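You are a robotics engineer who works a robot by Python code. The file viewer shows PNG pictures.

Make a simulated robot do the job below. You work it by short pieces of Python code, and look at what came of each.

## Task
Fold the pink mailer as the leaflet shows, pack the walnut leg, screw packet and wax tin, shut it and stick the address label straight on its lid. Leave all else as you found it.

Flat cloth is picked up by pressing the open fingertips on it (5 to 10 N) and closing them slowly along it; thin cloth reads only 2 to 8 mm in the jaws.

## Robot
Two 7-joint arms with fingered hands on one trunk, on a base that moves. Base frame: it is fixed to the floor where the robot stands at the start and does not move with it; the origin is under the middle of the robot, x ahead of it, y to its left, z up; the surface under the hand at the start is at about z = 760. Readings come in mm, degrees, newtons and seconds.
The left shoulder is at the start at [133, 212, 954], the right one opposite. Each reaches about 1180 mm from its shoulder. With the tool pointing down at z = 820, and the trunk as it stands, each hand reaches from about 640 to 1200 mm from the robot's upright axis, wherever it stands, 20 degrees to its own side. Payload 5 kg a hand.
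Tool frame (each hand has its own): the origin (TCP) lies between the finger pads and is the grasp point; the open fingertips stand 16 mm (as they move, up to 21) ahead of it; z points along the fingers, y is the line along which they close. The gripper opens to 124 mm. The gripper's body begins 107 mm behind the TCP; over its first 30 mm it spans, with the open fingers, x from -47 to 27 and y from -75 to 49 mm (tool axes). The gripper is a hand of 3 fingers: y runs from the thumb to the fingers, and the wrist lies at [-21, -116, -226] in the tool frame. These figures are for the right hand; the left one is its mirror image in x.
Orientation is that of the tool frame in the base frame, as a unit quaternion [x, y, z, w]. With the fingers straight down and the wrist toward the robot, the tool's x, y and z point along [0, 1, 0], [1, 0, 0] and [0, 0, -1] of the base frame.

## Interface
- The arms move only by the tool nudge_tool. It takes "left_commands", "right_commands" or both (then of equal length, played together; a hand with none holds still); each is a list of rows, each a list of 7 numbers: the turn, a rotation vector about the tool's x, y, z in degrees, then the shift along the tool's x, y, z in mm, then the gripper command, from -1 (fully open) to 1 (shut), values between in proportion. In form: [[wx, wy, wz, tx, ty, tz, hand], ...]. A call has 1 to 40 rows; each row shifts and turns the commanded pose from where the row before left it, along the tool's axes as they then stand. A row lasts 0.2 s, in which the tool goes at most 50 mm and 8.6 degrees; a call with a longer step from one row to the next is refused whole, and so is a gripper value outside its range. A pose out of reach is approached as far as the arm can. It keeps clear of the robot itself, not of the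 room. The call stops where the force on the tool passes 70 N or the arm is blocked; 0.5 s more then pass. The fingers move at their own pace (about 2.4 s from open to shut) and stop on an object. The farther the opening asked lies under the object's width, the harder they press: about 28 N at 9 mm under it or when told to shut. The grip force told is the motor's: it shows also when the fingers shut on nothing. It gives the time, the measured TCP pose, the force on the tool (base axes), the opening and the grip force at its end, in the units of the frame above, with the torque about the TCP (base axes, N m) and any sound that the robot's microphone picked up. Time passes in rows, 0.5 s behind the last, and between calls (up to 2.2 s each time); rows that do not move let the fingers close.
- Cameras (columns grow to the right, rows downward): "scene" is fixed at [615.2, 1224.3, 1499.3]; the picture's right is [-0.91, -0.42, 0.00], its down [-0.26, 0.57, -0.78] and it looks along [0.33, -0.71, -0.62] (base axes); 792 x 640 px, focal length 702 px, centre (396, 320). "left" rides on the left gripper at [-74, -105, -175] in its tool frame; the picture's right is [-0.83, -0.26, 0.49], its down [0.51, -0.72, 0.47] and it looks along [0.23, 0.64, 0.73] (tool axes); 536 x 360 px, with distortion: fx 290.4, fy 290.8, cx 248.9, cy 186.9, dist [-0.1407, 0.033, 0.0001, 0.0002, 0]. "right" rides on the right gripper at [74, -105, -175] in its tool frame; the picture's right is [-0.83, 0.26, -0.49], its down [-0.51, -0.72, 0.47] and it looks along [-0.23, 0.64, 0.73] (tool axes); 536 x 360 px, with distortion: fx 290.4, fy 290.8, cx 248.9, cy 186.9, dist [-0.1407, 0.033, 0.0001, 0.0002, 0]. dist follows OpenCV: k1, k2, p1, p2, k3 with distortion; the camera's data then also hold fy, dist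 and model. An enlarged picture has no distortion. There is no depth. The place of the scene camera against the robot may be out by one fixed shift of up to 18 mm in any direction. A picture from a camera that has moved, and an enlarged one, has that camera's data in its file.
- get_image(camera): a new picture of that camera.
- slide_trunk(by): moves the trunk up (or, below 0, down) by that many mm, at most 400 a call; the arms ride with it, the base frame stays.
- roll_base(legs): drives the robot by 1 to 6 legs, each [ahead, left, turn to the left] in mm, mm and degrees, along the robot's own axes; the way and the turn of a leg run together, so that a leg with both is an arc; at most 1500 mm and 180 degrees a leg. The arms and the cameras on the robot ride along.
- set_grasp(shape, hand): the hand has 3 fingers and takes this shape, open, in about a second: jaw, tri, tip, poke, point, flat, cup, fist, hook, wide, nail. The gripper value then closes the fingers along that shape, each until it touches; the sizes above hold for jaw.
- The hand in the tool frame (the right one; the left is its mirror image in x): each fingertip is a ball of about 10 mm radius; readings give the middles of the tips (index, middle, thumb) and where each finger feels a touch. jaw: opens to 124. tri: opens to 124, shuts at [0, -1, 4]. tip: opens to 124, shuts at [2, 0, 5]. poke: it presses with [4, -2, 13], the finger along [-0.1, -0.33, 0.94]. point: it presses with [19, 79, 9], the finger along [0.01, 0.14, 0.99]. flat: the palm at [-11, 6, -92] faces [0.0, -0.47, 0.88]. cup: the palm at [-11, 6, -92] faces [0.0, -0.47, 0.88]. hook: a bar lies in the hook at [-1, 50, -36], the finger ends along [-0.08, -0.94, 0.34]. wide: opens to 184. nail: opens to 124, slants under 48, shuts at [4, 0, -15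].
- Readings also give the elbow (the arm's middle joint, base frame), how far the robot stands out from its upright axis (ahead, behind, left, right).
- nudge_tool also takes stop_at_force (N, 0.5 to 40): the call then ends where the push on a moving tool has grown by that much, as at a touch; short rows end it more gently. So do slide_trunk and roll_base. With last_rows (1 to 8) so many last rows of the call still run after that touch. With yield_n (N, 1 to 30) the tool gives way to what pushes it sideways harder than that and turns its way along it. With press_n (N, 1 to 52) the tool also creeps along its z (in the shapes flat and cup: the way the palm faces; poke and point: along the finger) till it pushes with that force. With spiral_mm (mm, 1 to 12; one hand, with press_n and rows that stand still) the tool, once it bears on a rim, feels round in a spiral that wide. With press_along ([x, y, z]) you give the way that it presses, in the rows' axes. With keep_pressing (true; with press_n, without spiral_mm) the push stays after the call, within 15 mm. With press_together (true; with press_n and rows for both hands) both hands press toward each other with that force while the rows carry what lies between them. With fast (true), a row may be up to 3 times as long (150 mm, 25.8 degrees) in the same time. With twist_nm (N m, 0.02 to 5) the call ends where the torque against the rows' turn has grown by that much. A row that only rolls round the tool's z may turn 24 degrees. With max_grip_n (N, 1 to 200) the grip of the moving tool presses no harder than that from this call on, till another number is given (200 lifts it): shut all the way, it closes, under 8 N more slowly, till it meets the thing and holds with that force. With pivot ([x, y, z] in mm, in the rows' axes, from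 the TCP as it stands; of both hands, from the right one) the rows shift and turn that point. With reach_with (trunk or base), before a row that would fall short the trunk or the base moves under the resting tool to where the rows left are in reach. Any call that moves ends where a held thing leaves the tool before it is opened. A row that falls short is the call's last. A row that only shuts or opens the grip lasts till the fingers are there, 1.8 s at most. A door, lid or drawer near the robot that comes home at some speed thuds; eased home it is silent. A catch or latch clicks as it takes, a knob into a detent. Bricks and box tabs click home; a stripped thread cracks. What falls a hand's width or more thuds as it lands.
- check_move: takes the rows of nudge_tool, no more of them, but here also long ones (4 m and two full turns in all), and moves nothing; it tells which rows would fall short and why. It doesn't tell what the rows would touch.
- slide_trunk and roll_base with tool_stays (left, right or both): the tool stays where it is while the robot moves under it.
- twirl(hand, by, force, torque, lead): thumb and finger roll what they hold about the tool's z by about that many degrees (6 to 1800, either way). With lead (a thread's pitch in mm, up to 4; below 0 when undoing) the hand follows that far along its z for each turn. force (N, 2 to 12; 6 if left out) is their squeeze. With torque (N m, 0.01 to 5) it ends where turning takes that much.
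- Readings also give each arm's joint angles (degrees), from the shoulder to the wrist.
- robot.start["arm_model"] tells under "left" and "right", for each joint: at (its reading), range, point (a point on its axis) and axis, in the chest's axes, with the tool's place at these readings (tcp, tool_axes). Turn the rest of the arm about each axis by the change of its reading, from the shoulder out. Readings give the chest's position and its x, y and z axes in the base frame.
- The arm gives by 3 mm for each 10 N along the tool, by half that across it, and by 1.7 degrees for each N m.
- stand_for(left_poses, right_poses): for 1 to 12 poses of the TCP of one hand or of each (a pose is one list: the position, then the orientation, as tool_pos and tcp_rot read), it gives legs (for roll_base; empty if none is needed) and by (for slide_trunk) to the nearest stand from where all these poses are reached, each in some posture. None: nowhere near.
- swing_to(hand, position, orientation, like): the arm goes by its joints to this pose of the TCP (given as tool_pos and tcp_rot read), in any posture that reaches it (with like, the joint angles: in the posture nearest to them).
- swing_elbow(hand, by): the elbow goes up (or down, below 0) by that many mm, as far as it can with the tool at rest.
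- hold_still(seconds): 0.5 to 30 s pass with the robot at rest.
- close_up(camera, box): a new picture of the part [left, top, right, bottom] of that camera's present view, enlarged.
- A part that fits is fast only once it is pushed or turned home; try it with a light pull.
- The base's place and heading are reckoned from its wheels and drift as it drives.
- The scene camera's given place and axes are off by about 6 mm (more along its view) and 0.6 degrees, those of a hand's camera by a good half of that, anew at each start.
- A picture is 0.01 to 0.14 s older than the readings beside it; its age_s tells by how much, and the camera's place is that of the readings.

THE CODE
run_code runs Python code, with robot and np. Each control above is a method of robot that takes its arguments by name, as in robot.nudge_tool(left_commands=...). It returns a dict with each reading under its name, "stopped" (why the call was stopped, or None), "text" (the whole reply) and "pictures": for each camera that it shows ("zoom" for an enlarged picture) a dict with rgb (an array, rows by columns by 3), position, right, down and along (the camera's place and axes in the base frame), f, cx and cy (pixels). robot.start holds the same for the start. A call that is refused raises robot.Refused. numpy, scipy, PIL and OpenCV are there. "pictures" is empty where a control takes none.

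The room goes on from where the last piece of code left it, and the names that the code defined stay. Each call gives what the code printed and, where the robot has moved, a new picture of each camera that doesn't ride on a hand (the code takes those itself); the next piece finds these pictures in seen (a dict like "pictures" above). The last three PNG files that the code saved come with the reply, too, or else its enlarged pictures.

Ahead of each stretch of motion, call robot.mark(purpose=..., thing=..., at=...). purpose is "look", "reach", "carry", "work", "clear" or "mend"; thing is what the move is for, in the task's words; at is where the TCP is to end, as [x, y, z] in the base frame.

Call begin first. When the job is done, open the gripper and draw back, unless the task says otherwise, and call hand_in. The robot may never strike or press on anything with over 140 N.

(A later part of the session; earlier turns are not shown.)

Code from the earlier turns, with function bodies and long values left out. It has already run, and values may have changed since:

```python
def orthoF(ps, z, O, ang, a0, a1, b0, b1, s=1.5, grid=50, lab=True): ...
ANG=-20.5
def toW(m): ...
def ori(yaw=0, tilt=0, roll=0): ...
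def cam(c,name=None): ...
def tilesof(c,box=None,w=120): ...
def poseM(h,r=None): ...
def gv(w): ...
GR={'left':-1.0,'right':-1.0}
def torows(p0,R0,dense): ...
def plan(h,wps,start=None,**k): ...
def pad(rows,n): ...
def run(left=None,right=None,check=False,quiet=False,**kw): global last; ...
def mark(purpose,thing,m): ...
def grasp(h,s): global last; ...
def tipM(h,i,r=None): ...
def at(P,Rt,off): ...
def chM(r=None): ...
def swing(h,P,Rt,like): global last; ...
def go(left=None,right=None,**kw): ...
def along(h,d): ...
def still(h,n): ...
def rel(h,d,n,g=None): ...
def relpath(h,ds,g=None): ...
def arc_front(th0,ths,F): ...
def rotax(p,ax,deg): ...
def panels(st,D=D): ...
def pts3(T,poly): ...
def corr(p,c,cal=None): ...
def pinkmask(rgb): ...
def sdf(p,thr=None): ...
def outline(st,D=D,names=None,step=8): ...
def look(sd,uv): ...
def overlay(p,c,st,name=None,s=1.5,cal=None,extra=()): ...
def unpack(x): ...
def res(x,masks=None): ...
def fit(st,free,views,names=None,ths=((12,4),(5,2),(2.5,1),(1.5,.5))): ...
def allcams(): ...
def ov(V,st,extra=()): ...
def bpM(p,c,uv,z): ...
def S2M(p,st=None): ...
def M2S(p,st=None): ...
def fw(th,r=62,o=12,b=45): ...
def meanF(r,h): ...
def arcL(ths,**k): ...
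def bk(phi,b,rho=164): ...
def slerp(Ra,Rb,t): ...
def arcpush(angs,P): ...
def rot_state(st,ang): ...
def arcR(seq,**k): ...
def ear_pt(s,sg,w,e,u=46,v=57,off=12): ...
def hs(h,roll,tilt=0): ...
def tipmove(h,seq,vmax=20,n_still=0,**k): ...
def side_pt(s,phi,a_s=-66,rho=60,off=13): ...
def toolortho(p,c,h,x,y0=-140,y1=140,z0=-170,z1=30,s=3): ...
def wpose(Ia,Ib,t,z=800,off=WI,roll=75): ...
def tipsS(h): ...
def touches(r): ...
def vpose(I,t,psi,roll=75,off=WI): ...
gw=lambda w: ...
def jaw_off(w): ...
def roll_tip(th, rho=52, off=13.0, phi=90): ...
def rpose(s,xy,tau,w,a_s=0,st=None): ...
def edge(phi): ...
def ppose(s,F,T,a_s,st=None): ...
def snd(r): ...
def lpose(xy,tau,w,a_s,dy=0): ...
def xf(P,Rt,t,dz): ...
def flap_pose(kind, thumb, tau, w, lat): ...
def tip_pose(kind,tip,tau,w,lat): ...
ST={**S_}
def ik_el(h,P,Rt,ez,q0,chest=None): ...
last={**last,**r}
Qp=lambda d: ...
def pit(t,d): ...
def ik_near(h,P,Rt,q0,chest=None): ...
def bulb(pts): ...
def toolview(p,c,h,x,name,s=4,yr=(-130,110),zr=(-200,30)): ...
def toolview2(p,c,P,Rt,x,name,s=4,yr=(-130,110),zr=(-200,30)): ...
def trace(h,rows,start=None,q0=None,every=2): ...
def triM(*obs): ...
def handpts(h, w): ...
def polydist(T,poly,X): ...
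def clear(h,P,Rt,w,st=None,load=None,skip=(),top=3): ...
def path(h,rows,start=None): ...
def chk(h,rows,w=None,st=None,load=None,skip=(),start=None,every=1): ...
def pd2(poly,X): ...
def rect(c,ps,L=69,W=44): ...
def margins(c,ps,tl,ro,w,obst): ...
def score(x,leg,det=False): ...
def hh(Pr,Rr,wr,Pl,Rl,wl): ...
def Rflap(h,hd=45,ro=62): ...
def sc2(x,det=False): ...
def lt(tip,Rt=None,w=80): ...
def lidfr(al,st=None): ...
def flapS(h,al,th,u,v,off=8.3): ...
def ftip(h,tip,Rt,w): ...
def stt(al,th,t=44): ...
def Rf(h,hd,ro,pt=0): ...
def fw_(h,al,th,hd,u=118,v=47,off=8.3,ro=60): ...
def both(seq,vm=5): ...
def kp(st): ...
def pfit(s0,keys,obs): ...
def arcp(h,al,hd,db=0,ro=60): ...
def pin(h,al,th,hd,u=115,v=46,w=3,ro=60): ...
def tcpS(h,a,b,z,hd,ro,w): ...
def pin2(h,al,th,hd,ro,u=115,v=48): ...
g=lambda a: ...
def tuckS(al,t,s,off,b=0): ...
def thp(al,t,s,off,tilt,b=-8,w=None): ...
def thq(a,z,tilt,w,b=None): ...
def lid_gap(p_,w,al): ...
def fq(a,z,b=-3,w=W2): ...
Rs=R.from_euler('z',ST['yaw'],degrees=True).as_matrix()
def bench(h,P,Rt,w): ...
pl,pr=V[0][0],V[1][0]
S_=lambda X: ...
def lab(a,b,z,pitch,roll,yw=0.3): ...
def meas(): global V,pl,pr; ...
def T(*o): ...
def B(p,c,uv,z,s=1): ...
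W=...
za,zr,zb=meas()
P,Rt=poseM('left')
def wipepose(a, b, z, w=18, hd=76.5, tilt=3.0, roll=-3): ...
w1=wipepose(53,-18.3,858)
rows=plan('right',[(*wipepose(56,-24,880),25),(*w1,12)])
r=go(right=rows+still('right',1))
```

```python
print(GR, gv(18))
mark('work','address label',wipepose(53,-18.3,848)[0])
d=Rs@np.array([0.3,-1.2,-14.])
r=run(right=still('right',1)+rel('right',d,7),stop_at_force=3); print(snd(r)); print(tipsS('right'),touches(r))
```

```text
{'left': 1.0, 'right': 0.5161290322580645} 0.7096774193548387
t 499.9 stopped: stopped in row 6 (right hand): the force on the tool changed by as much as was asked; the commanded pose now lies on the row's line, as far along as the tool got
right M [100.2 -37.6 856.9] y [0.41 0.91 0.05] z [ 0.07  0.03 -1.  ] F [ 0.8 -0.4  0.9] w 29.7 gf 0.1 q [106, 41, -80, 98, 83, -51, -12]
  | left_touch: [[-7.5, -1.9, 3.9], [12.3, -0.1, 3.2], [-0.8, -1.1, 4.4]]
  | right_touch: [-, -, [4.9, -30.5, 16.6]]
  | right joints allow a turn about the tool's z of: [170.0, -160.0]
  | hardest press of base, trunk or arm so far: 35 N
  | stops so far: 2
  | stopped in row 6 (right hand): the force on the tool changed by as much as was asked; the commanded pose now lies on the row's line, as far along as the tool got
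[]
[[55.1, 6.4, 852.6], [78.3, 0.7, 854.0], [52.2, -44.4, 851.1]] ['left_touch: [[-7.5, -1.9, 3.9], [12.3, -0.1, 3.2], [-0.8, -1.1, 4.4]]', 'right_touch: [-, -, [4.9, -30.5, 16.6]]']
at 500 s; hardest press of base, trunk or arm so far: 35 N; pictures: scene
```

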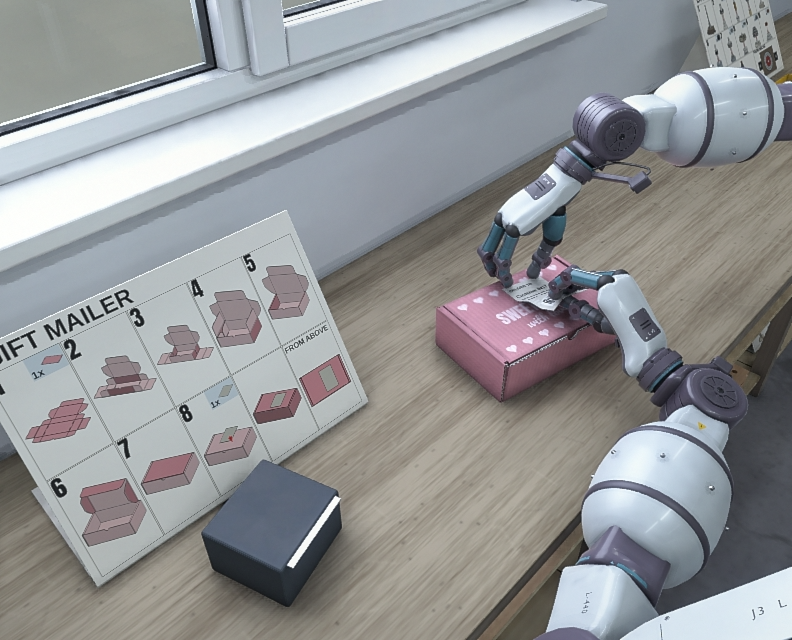

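```python
g=GR['right']
rows=[[0.8,0,0,0,0,0,g]]*2+[[0,0,0,0,0,0,g]]*4
r=run(right=rows,press_n=5,keep_pressing=True,pivot=[0,-25,14]); print(snd(r)); print(tipsS('right'),touches(r))
zr=robot.close_up(camera='right',box=[70,120,370,345])['pictures']['zoom']; overlay(zr,'right',None,'b.png',s=2)
zb=robot.close_up(camera='scene',box=[470,240,610,353])['pictures']['zoom']; overlay(zb,'scene',None,'c.png',s=1.5)
za=robot.close_up(camera='left',box=[230,190,440,330])['pictures']['zoom']; overlay(za,'left',None,'a.png',s=2)
```

```text
t 501.6 stopped: None
right M [ 99.4 -36.4 855.5] y [0.42 0.91 0.03] z [ 0.06  0.   -1.  ] F [-1.3  0.7  4.8] w 28.6 gf 0.1 q [107, 40, -81, 97, 82, -53, -11]
  | left_mean force: [0.78, -1.3, -1.06]
  | left_touch: [[-6.7, -2.5, 5.5], [12.8, 0.8, 3.4], [-1.0, 0.1, 4.5]]
  | right_mean force: [-0.24, 0.79, 4.86]
  | right_still pressing with: 5
  | right_touch: [-, -, [4.9, -29.5, 17.0]]
  | right joints allow a turn about the tool's z of: [170.0, -160.0]
  | hardest press of base, trunk or arm so far: 35 N
  | stops so far: 2
[]
[[54.2, 7.3, 850.5], [77.4, 1.5, 852.0], [51.1, -43.5, 850.4]] ['left_touch: [[-6.7, -2.5, 5.5], [12.8, 0.8, 3.4], [-1.0, 0.1, 4.5]]', 'right_touch: [-, -, [4.9, -29.5, 17.0]]']
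at 502 s; hardest press of base, trunk or arm so far: 35 N; pictures: scene, b.png, c.png, a.png
```

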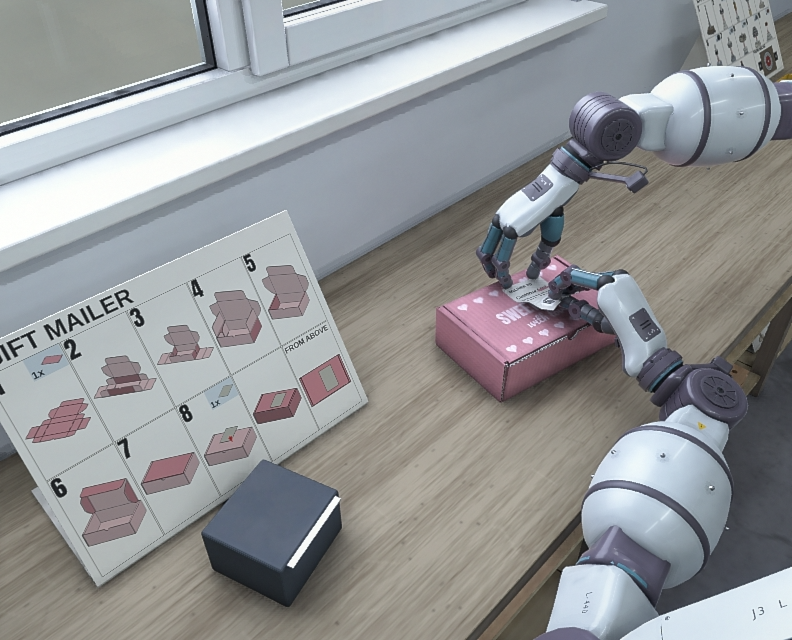

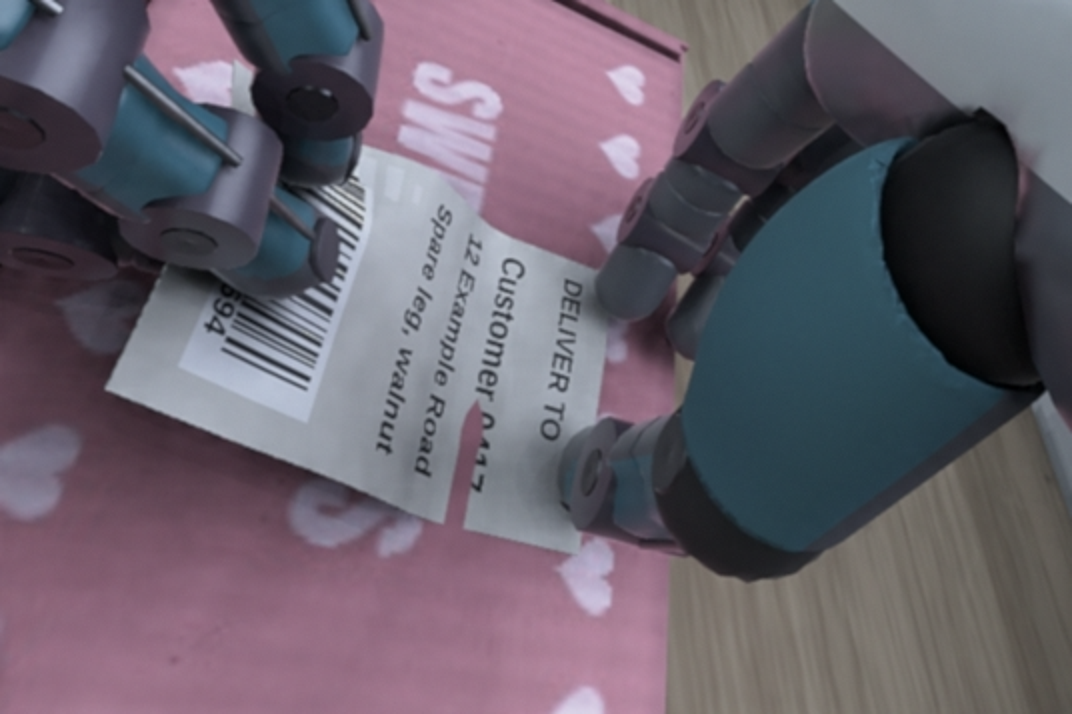

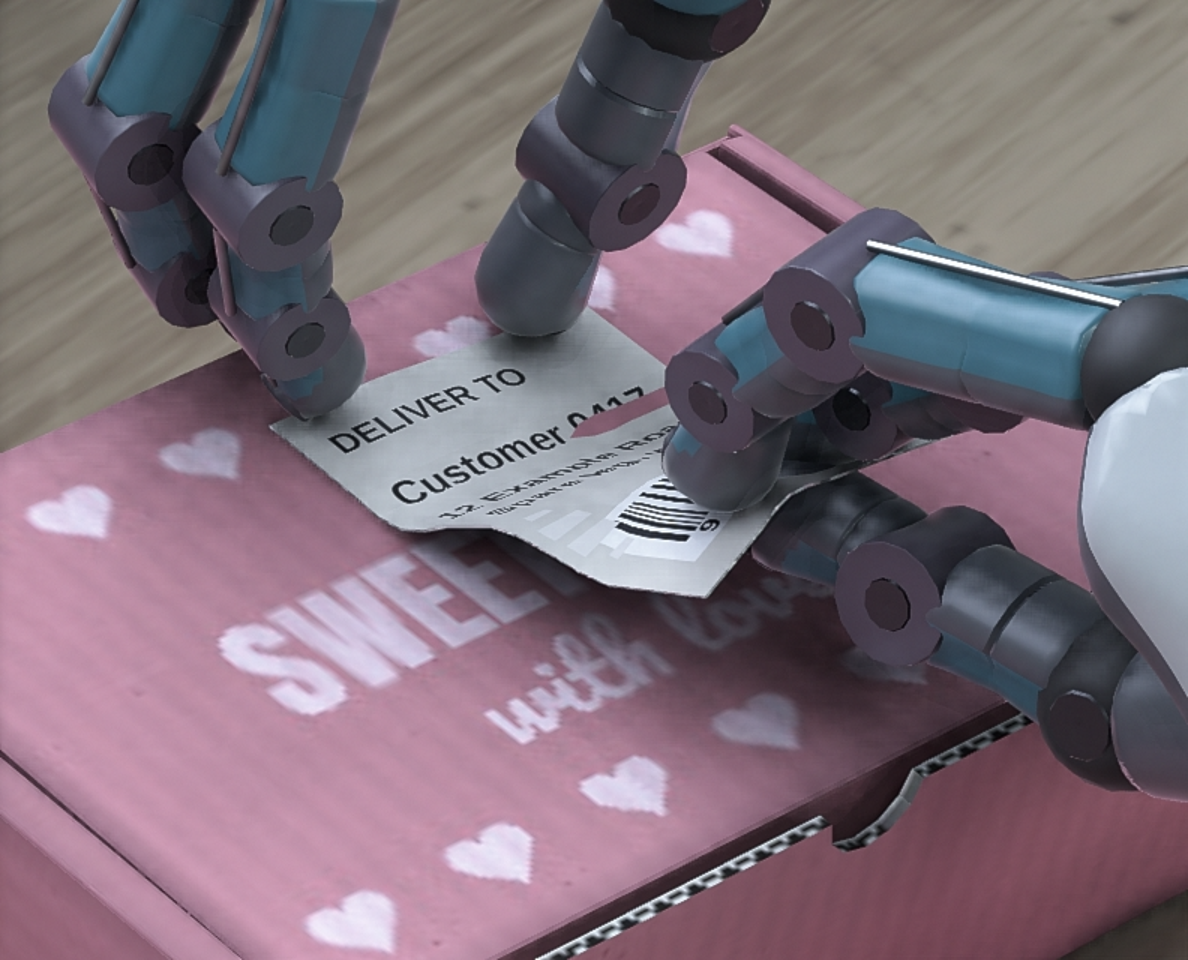

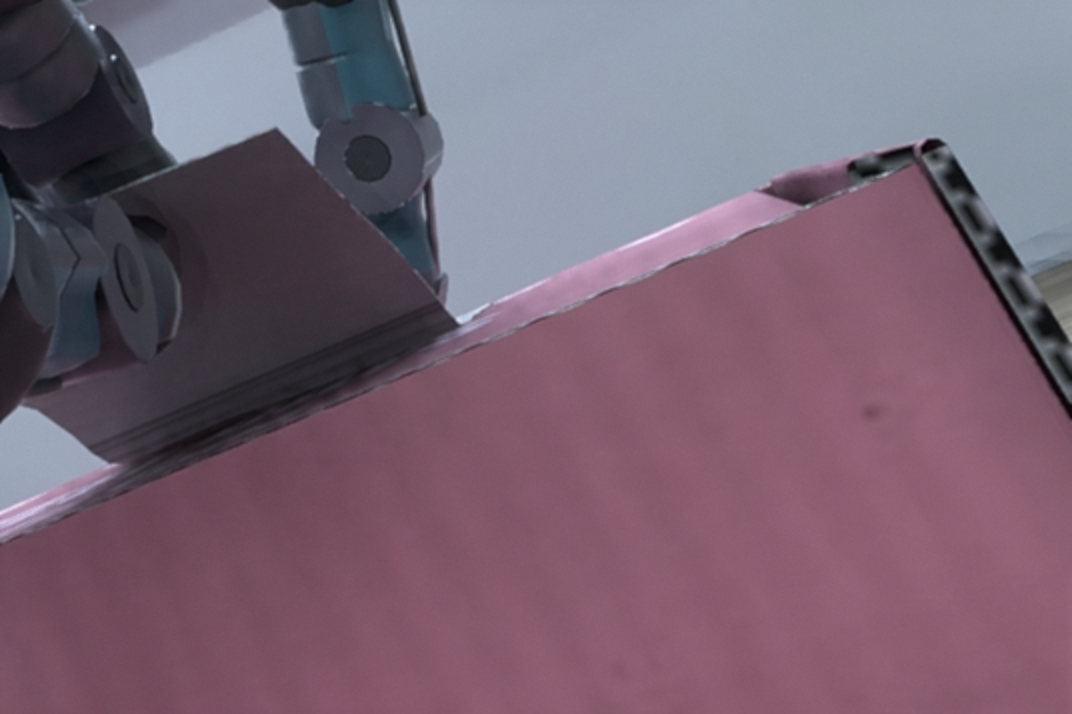

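```python
P,Rt=poseM('left')
goal=P+Rs@np.array([-36,0,9.])
mark('clear','address label',goal)
r=run(left=[[0,0,0,0,0,0,gv(12)]]); print(snd(r),tipsS('left'),touches(r))
r=run(left=rel('left',goal-poseM('left')[0],6),stop_at_force=4); print(snd(r),tipsS('left'),touches(r))
zr=robot.close_up(camera='right',box=[20,120,320,345])['pictures']['zoom']; overlay(zr,'right',None,'b.png',s=2)
zb=robot.close_up(camera='scene',box=[470,240,610,353])['pictures']['zoom']; overlay(zb,'scene',None,'c.png',s=1.5)
```

```text
t 503.3 stopped: None
left M [  1.1 -17.7 872.6] y [ 0.38 -0.01  0.93] z [ 0.92 -0.15 -0.37] F [ 0.4  1.8 -0.5] w 14.9 gf 0.0 q [70, 38, -80, 123, -61, -73, 96]
  | left_mean force: [0.45, -0.01, -0.28]
  | left_touch: [-, -, [-1.3, -11.1, 3.6]]
  | right_mean force: [-0.37, 0.52, 5.13]
  | right_still pressing with: 5
  | right_touch: [-, -, [5.6, -30.2, 15.5]]
  | left joints allow a turn about the tool's z of: [300.0, -170.0]
  | hardest press of base, trunk or arm so far: 35 N
  | stops so far: 2
[] [[-32.8, -26.4, 885.9], [-33.9, -1.6, 884.5], [-49.0, -20.3, 852.7]] ['left_touch: [-, -, [-1.3, -11.1, 3.6]]', 'right_touch: [-, -, [5.6, -30.2, 15.5]]']
t 504.4 stopped: stopped in row 2 (left hand): the force on the tool changed by as much as was asked; the commanded pose now lies on the row's line, as far along as the tool got
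left M [ -1.1 -17.5 873.3] y [ 0.37 -0.    0.93] z [ 0.92 -0.15 -0.37] F [-0.2 -1.6 -0.7] w 10.5 gf 0.0 q [70, 38, -80, 123, -62, -73, 96]
  | left_touch: [-, -, [-2.0, -7.6, 8.1]]
  | right_still pressing with: 5
  | right_touch: [-, -, [5.3, -31.8, 15.9]]
  | left joints allow a turn about the tool's z of: [300.0, -170.0]
  | hardest press of base, trunk or arm so far: 35 N
  | stops so far: 2
  | stopped in row 2 (left hand): the force on the tool changed by as much as was asked; the commanded pose now lies on the row's line, as far along as the tool got
[] [[-35.0, -26.6, 886.6], [-36.1, -1.8, 885.2], [-48.5, -20.9, 856.2]] ['left_touch: [-, -, [-2.0, -7.6, 8.1]]', 'right_touch: [-, -, [5.3, -31.8, 15.9]]']
at 504 s; hardest press of base, trunk or arm so far: 35 N; pictures: scene, b.png, c.png
```

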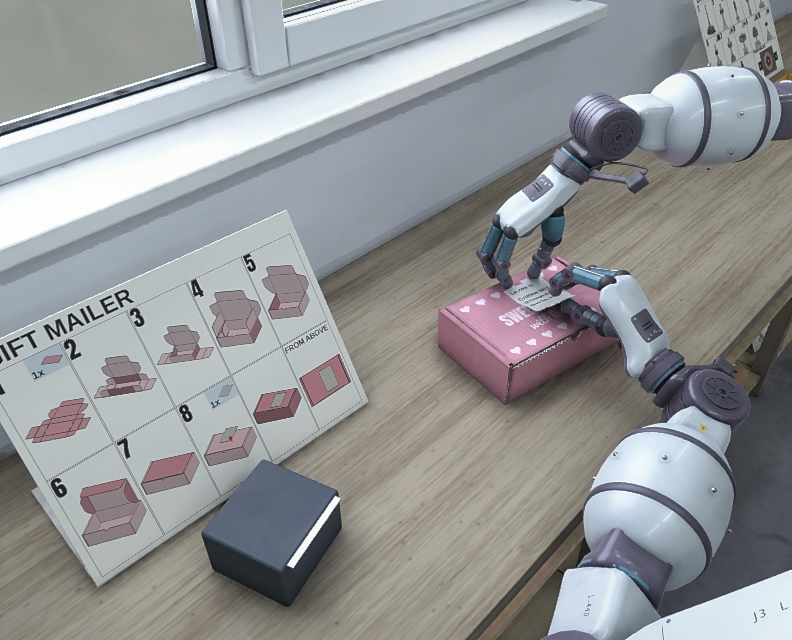

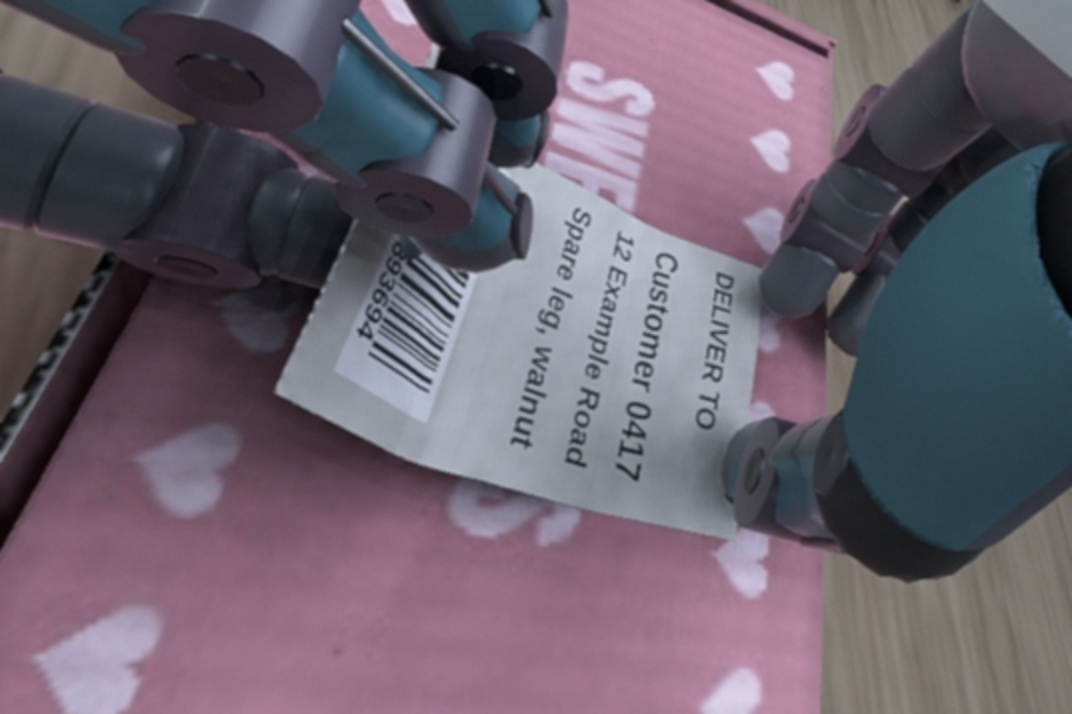

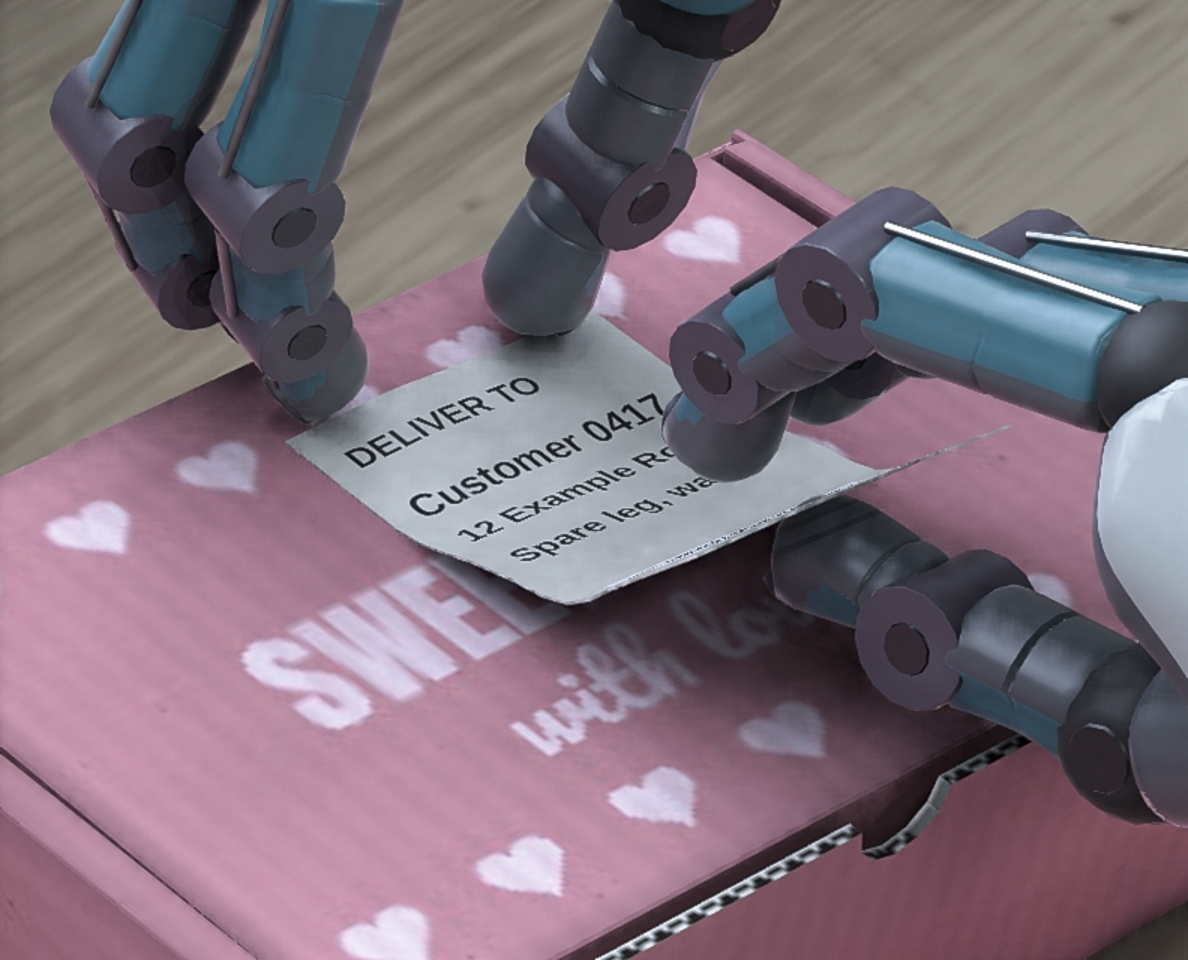

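```python
za=robot.close_up(camera='left',box=[170,190,380,330])['pictures']['zoom']; overlay(za,'left',None,'a.png',s=2)
pl=cam('left','b.png')
zb=robot.close_up(camera='scene',box=[520,275,620,355])['pictures']['zoom']; overlay(zb,'scene',None,'c.png',s=1.5)
print(r['text'])
```

```text
time: 504.4
left_tool_pos: [735.8, 347.0, 873.3]
left_tcp_rot: [0.705, 0.434, 0.266, 0.494]
left_ft_force: [-0.7, -1.4, -0.7]
left_ft_torque: [-0.06, -0.01, 0.01]
left_gripper_width: 10.5
left_grip_force: 0.0
left_shape: jaw
left_fingertips: [[-8.5, 15.8, 4.9], [16.4, 15.8, 5.1], [-0.5, -16.9, 3.8]]
left_touch: [-, -, [-2.0, -7.6, 8.1]]
left_joint angles: [69.8, 38.0, -80.2, 123.0, -61.6, -73.2, 96.2]
left_elbow: [583.9, 924.1, 860.7]
right_tool_pos: [823.0, 294.1, 855.0]
right_tcp_rot: [0.385, 0.923, 0.002, 0.029]
right_ft_force: [-0.7, 0.8, 5.0]
right_still pressing with: 5
right_ft_torque: [-0.07, 0.16, -0.04]
right_gripper_width: 31.2
right_grip_force: 0.0
right_shape: jaw
right_fingertips: [[8.4, 24.1, 5.2], [-15.5, 23.9, 4.9], [-0.3, -27.6, 2.9]]
right_touch: [-, -, [5.3, -31.8, 15.9]]
right_joint angles: [106.6, 40.0, -80.6, 97.3, 82.5, -52.6, -11.0]
right_elbow: [366.2, -29.4, 1075.5]
left joints allow a turn about the tool's z of: [300.0, -170.0]
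trunk travel left (down, up): [-367.0, 197.0]
robot x, y, heading: [102.9, 593.3, -20.5]
stands out: [832.0, 281.0, 559.0, 577.0]
chest position: [166.4, 569.9, 1183.6]
chest axes: [[0.7982, -0.2958, -0.5248], [0.3475, 0.9377, 0.0], [0.4921, -0.1824, 0.8512]]
hardest press of base, trunk or arm so far: 35 N
stops so far: 2
stopped in row 2 (left hand): the force on the tool changed by as much as was asked; the commanded pose now lies on the row's line, as far along as the tool got
at 504 s; hardest press of base, trunk or arm so far: 35 N; pictures: a.png, b.png, c.png
```

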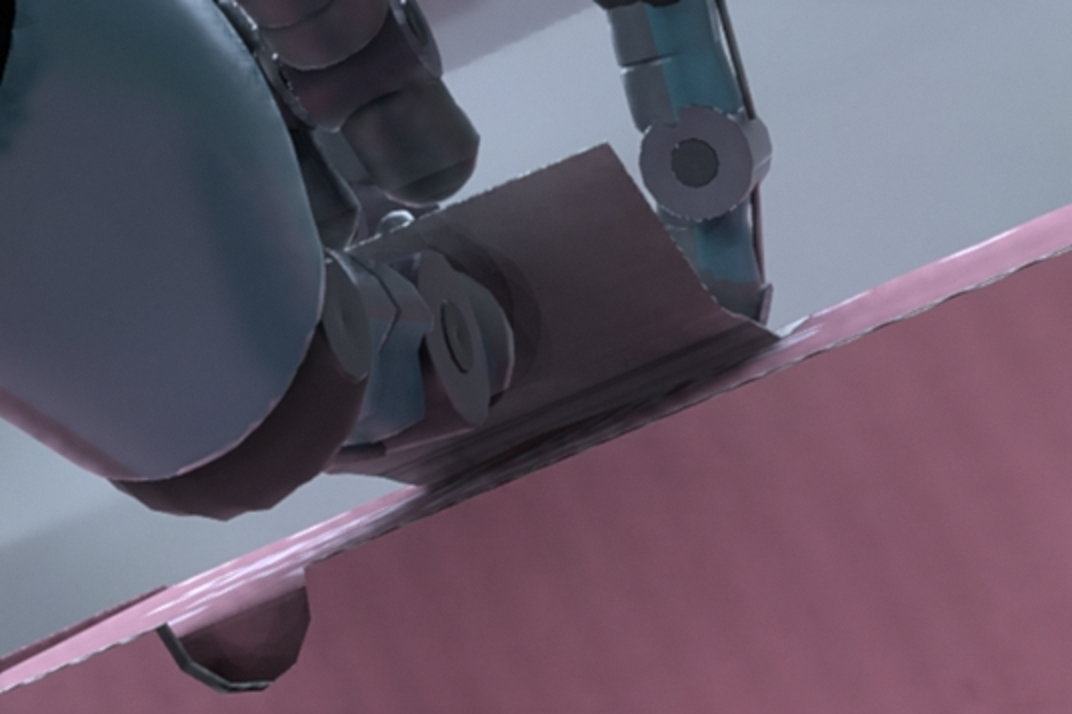

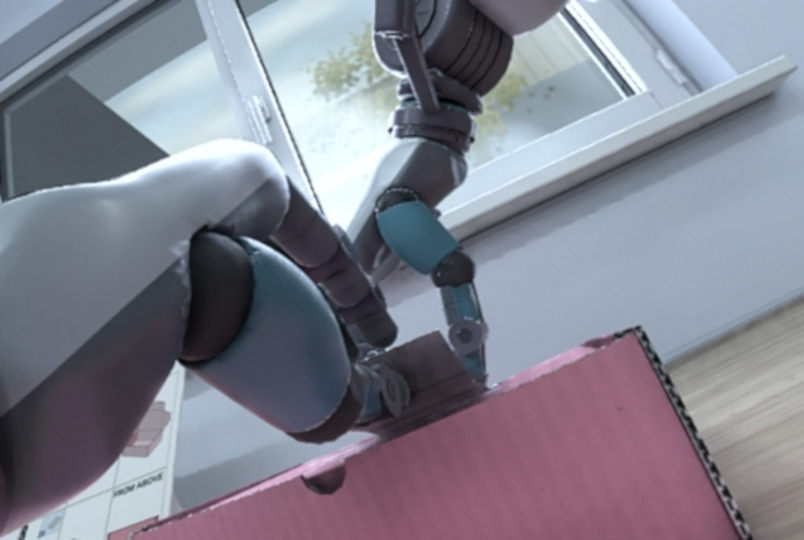

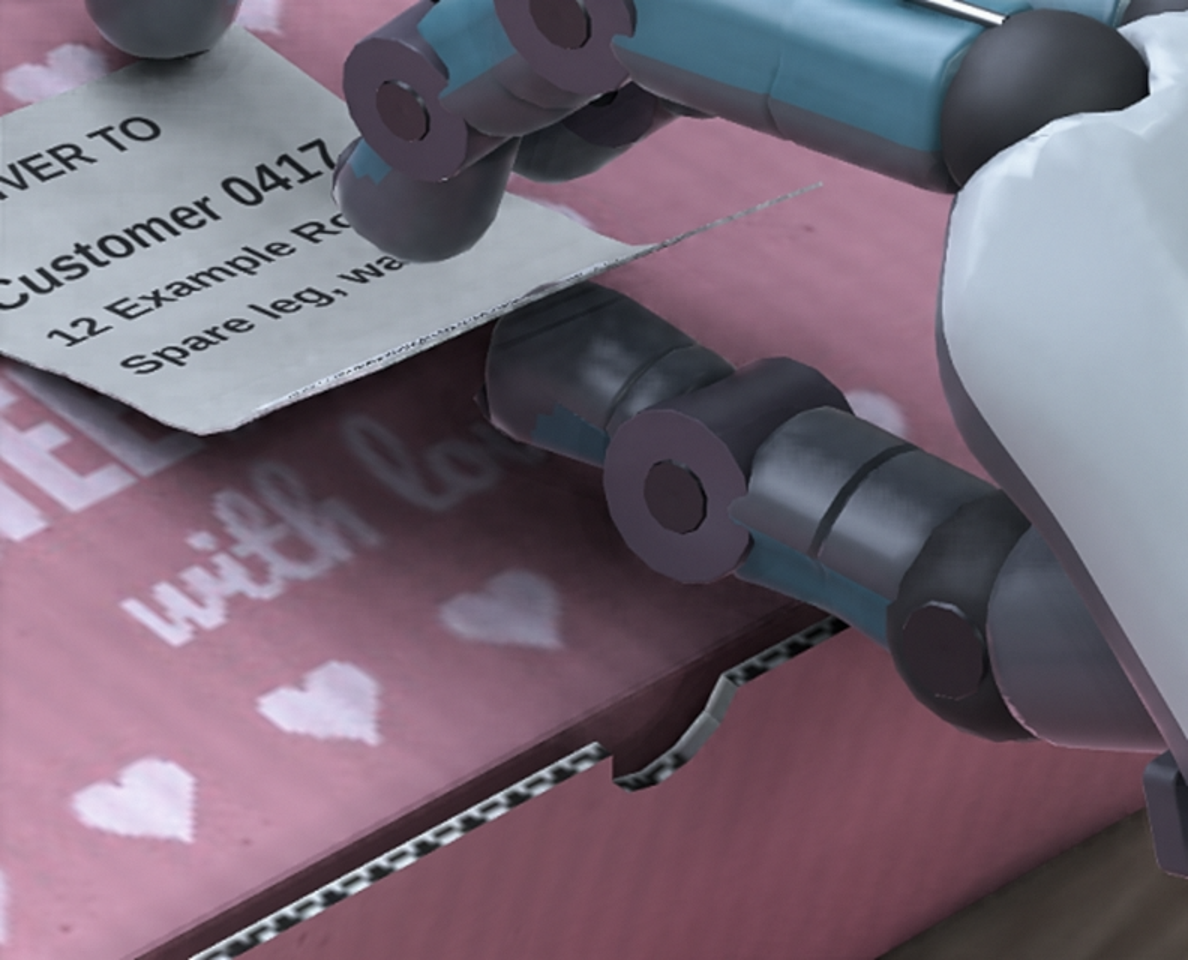

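```python
zb2=robot.close_up(camera='scene',box=[470,240,610,353])['pictures']['zoom']
print('NR',T((zr,'right',(276,392),2),(za,'left',(609,143),2),(zb2,'scene',(1010,427),1.5)))
print('kinkR',T((zr,'right',(408,461),2),(zb2,'scene',(886,470),1.5)))
print('FR',T((zr,'right',(735,538),2),(zb2,'scene',(595,312),1.5)))
print('FL',B(zb2,'scene',(285,441),839,1.5), 'kinkL',B(zb2,'scene',(570,604),845,1.5))
for uv in [(88,527),(217,467),(703,238)]: print('far hearts scene',B(zb2,'scene',uv,839.5,1.5))
for uv in [(383,940),(518,866),(652,796),(782,730)]: print('near hearts scene',B(zb2,'scene',uv,836,1.5))
P,Rt=poseM('left'); print('contact',M2S(P+Rt@np.array([-2,-7.6,8.1])))
Pr,Rr=poseM('right')
for a in [20,10,0,-10,-15,-20]:
    print(a,hh(Pr+Rs@np.array([a-52.5,0,0]),Rr,30,P,Rt,11))
```

```text
NR (array([-51. , -56.7, 869.3]), [0.5, 0.6, 0.7])
kinkR (array([-25.9, -56.2, 845.2]), [0.2, 0.2])
FR (array([ 51.5, -56. , 836.6]), [0.8, 0.8])
FL [ 50.3  22.7 839. ] kinkL [-22.1  18.5 845. ]
far hearts scene [ 50.1  70.2 839.5]
far hearts scene [ 50.8  38.9 839.5]
far hearts scene [ 54.1 -87.1 839.5]
near hearts scene [-64.8  98.9 836. ]
near hearts scene [-63.4  67.1 836. ]
near hearts scene [-62.7  35.2 836. ]
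near hearts scene [-62.3   3.9 836. ]
contact [-41.00886443 -21.65742796 863.3589601 ]
20 (33, 'thumb2', 'indextip')
10 (26, 'thumb2', 'indextip')
0 (19, 'thumb2', 'indextip')
-10 (13, 'thumb2', 'indextip')
-15 (11, 'thumb2', 'indextip')
-20 (9, 'thumb2', 'indextip')
at 504 s; hardest press of base, trunk or arm so far: 35 N; pictures: 1104_zoom.png
```

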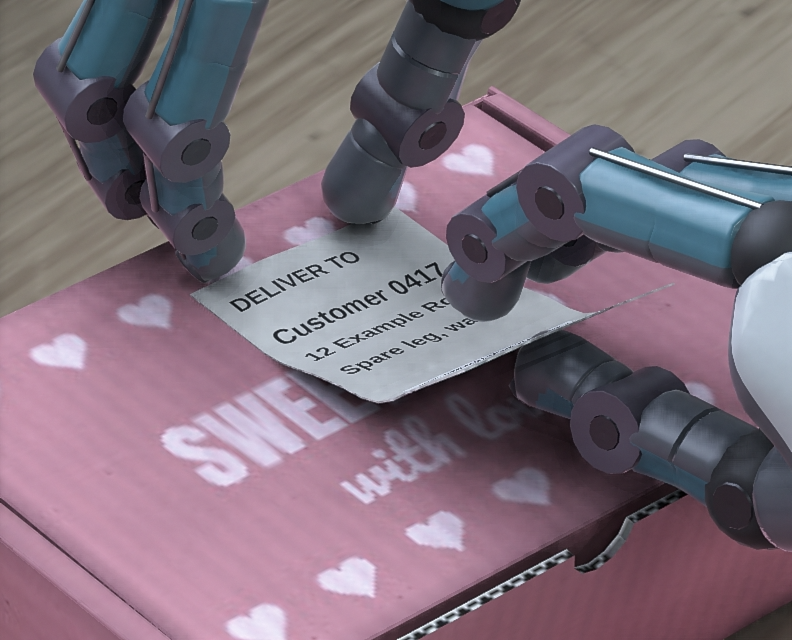

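```python
Pr,Rr=poseM('right')
def wp2(a,b,z,w=30,hd=80.5,tilt=-1.0,roll=-0.5):
    Rt=ori(ST['yaw']+hd,tilt,roll); return (at(S2M([a,b,z]),Rt,(4.5,-1,4)),Rt,gv(w))
w0=(Pr+Rs@np.array([-6,0,7.]),Rr,GR['right'])
w1=wp2(24,-17,856); w2=wp2(20,-17,851.5)
print(hh(w2[0],w2[1],30,*poseM('left'),11))
rows=plan('right',[(*w0,10),(*w1,16),(*w2,6)]); print(len(rows))
mark('work','address label',wp2(20,-17,849)[0])
r=go(right=rows); print(snd(r),tipsS('right'),touches(r))
r=run(right=still('right',6),press_n=12,keep_pressing=True); print(snd(r),tipsS('right'),touches(r))
zr=robot.close_up(camera='right',box=[60,120,360,345])['pictures']['zoom']; overlay(zr,'right',None,'b.png',s=2)
zb=robot.close_up(camera='scene',box=[470,240,610,353])['pictures']['zoom']; overlay(zb,'scene',None,'c.png',s=1.5)
```

```text
(37, 'thumb2', 'indextip')
5
t 505.8 stopped: None
right M [ 70.  -28.2 853.4] y [ 0.36  0.93 -0.01] z [ 0.   -0.01 -1.  ] F [ 0.5 -0.5  1.2] w 31.3 gf 0.2 q [106, 40, -80, 99, 86, -56, -13]
  | left_touch: [-, -, [-1.2, -9.5, 6.0]]
  | right_touch: [[13.9, 25.0, 16.5], [-20.3, 21.3, 16.2], -]
  | right joints allow a turn about the tool's z of: [170.0, -160.0]
  | hardest press of base, trunk or arm so far: 35 N
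  | stops so far: 2
[] [[21.9, 9.2, 847.9], [45.4, 5.0, 848.3], [22.1, -41.5, 851.0]] ['left_touch: [-, -, [-1.2, -9.5, 6.0]]', 'right_touch: [[13.9, 25.0, 16.5], [-20.3, 21.3, 16.2], -]']
t 507.5 stopped: None
right M [ 69.7 -28.1 854. ] y [ 0.36  0.93 -0.01] z [ 0.   -0.01 -1.  ] F [ 1.3 -0.5 14.1] w 27.4 gf 0.2 q [106, 40, -80, 99, 86, -56, -13]
  | left_mean force: [-0.04, -0.16, 0.06]
  | left_touch: [-, -, [-0.1, -8.7, 5.7]]
  | right_mean force: [-0.03, -0.69, 10.22]
  | right_still pressing with: 12
  | right_touch: [[14.3, 25.4, 16.0], [-19.3, 20.8, 16.1], [5.6, -30.1, 17.2]]
  | right joints allow a turn about the tool's z of: [170.0, -160.0]
  | hardest press of base, trunk or arm so far: 35 N
  | stops so far: 2
[] [[21.2, 9.8, 848.5], [44.7, 5.2, 848.6], [21.3, -41.1, 850.4]] ['left_touch: [-, -, [-0.1, -8.7, 5.7]]', 'right_touch: [[14.3, 25.4, 16.0], [-19.3, 20.8, 16.1], [5.6, -30.1, 17.2]]']
at 508 s; hardest press of base, trunk or arm so far: 35 N; pictures: scene, b.png, c.png
```

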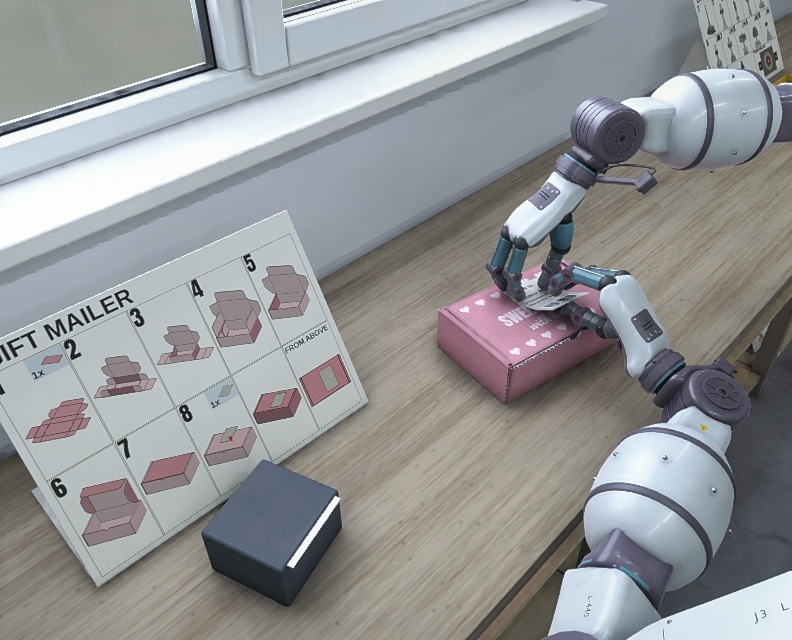

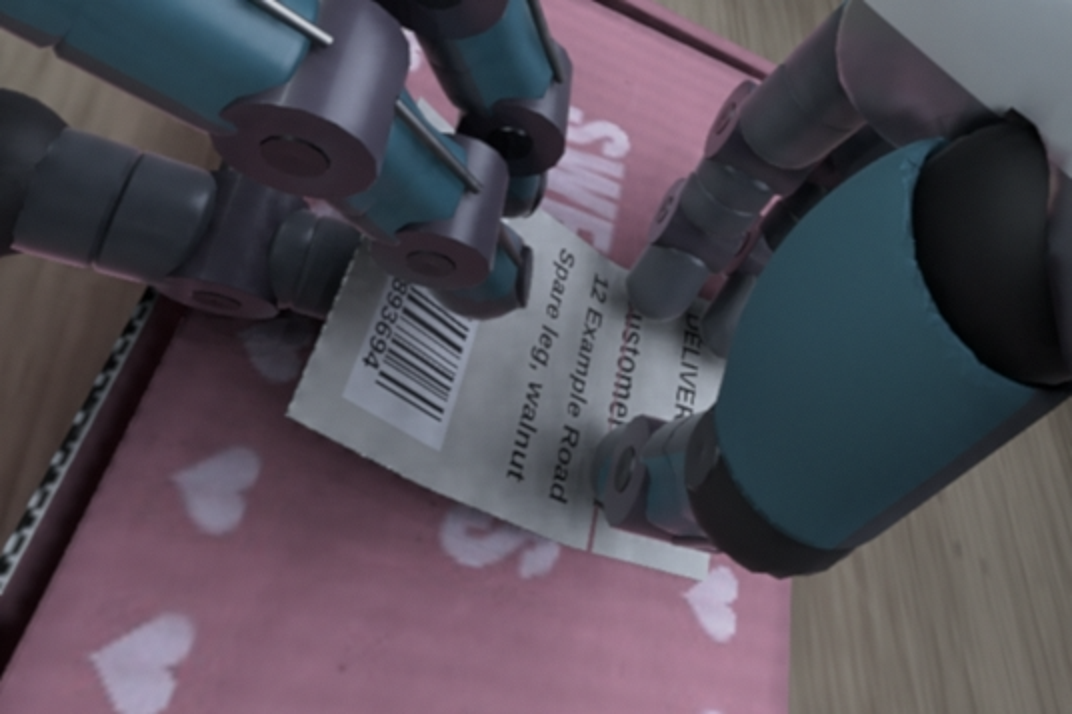

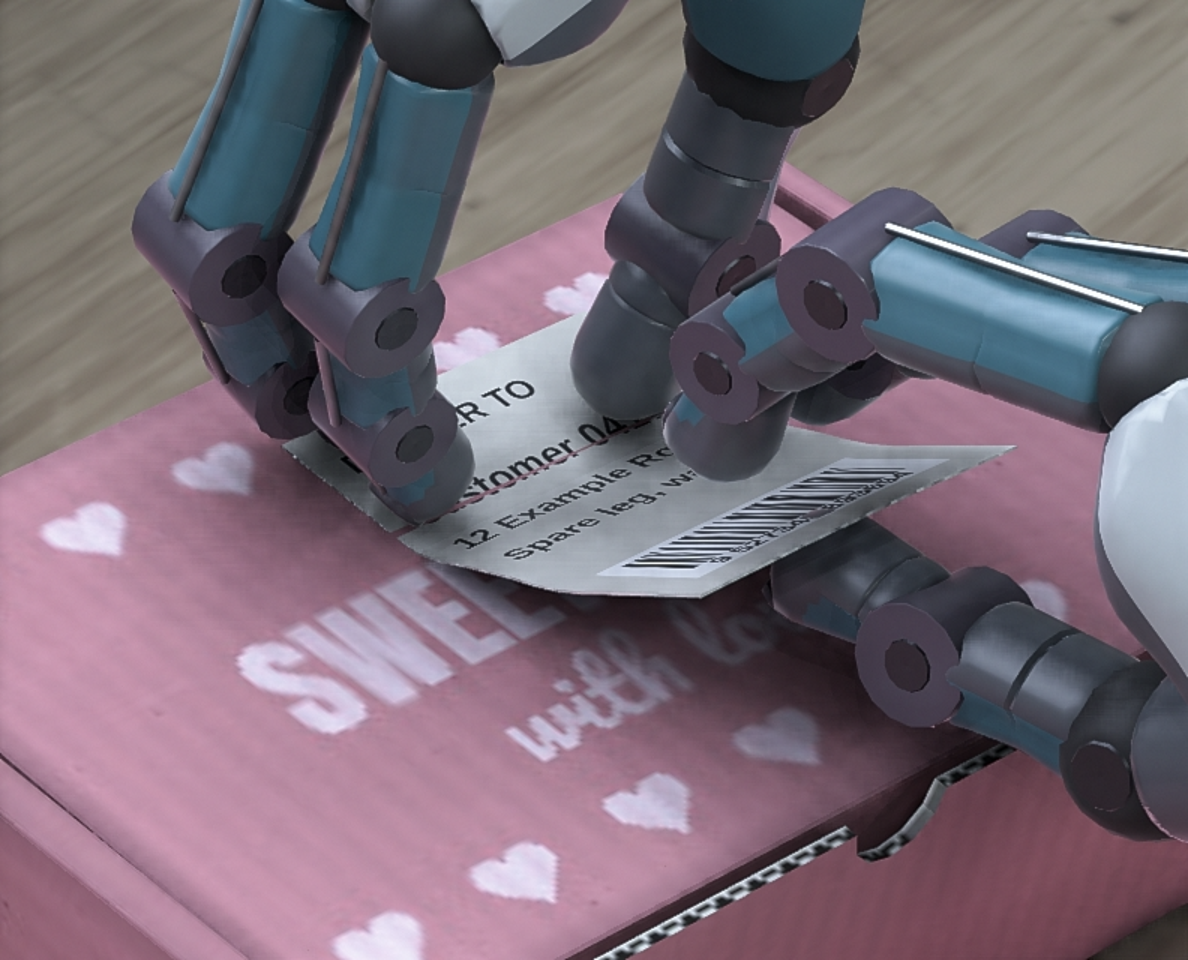

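```python
P,Rt=poseM('left')
goal=P+Rs@np.array([-30,0,3.])
mark('clear','address label',goal)
r=run(left=rel('left',goal-P,10),stop_at_force=9); print(snd(r),tipsS('left'),touches(r))
zr=robot.close_up(camera='right',box=[60,120,360,345])['pictures']['zoom']; overlay(zr,'right',None,'b.png',s=2)
zb=robot.close_up(camera='scene',box=[470,240,610,353])['pictures']['zoom']; overlay(zb,'scene',None,'c.png',s=1.5)
```

```text
t 510.2 stopped: None
left M [-29.3 -12.7 877.4] y [ 0.37 -0.    0.93] z [ 0.92 -0.15 -0.37] F [ 4.5  1.1 -2.1] w 12.4 gf 0.0 q [68, 39, -81, 126, -63, -75, 95]
  | left_touch: [-, -, [-2.0, -6.9, 4.7]]
  | right_still pressing with: 12
  | right_touch: [[12.5, 27.2, 16.0], [-10.3, 21.0, 15.7], [5.3, -29.7, 17.3]]
  | left joints allow a turn about the tool's z of: [290.0, -170.0]
  | hardest press of base, trunk or arm so far: 35 N
  | stops so far: 2
[] [[-63.6, -27.4, 890.7], [-64.8, -2.5, 889.3], [-77.8, -21.4, 860.2]] ['left_touch: [-, -, [-2.0, -6.9, 4.7]]', 'right_touch: [[12.5, 27.2, 16.0], [-10.3, 21.0, 15.7], [5.3, -29.7, 17.3]]']
at 510 s; hardest press of base, trunk or arm so far: 35 N; pictures: scene, b.png, c.png
```

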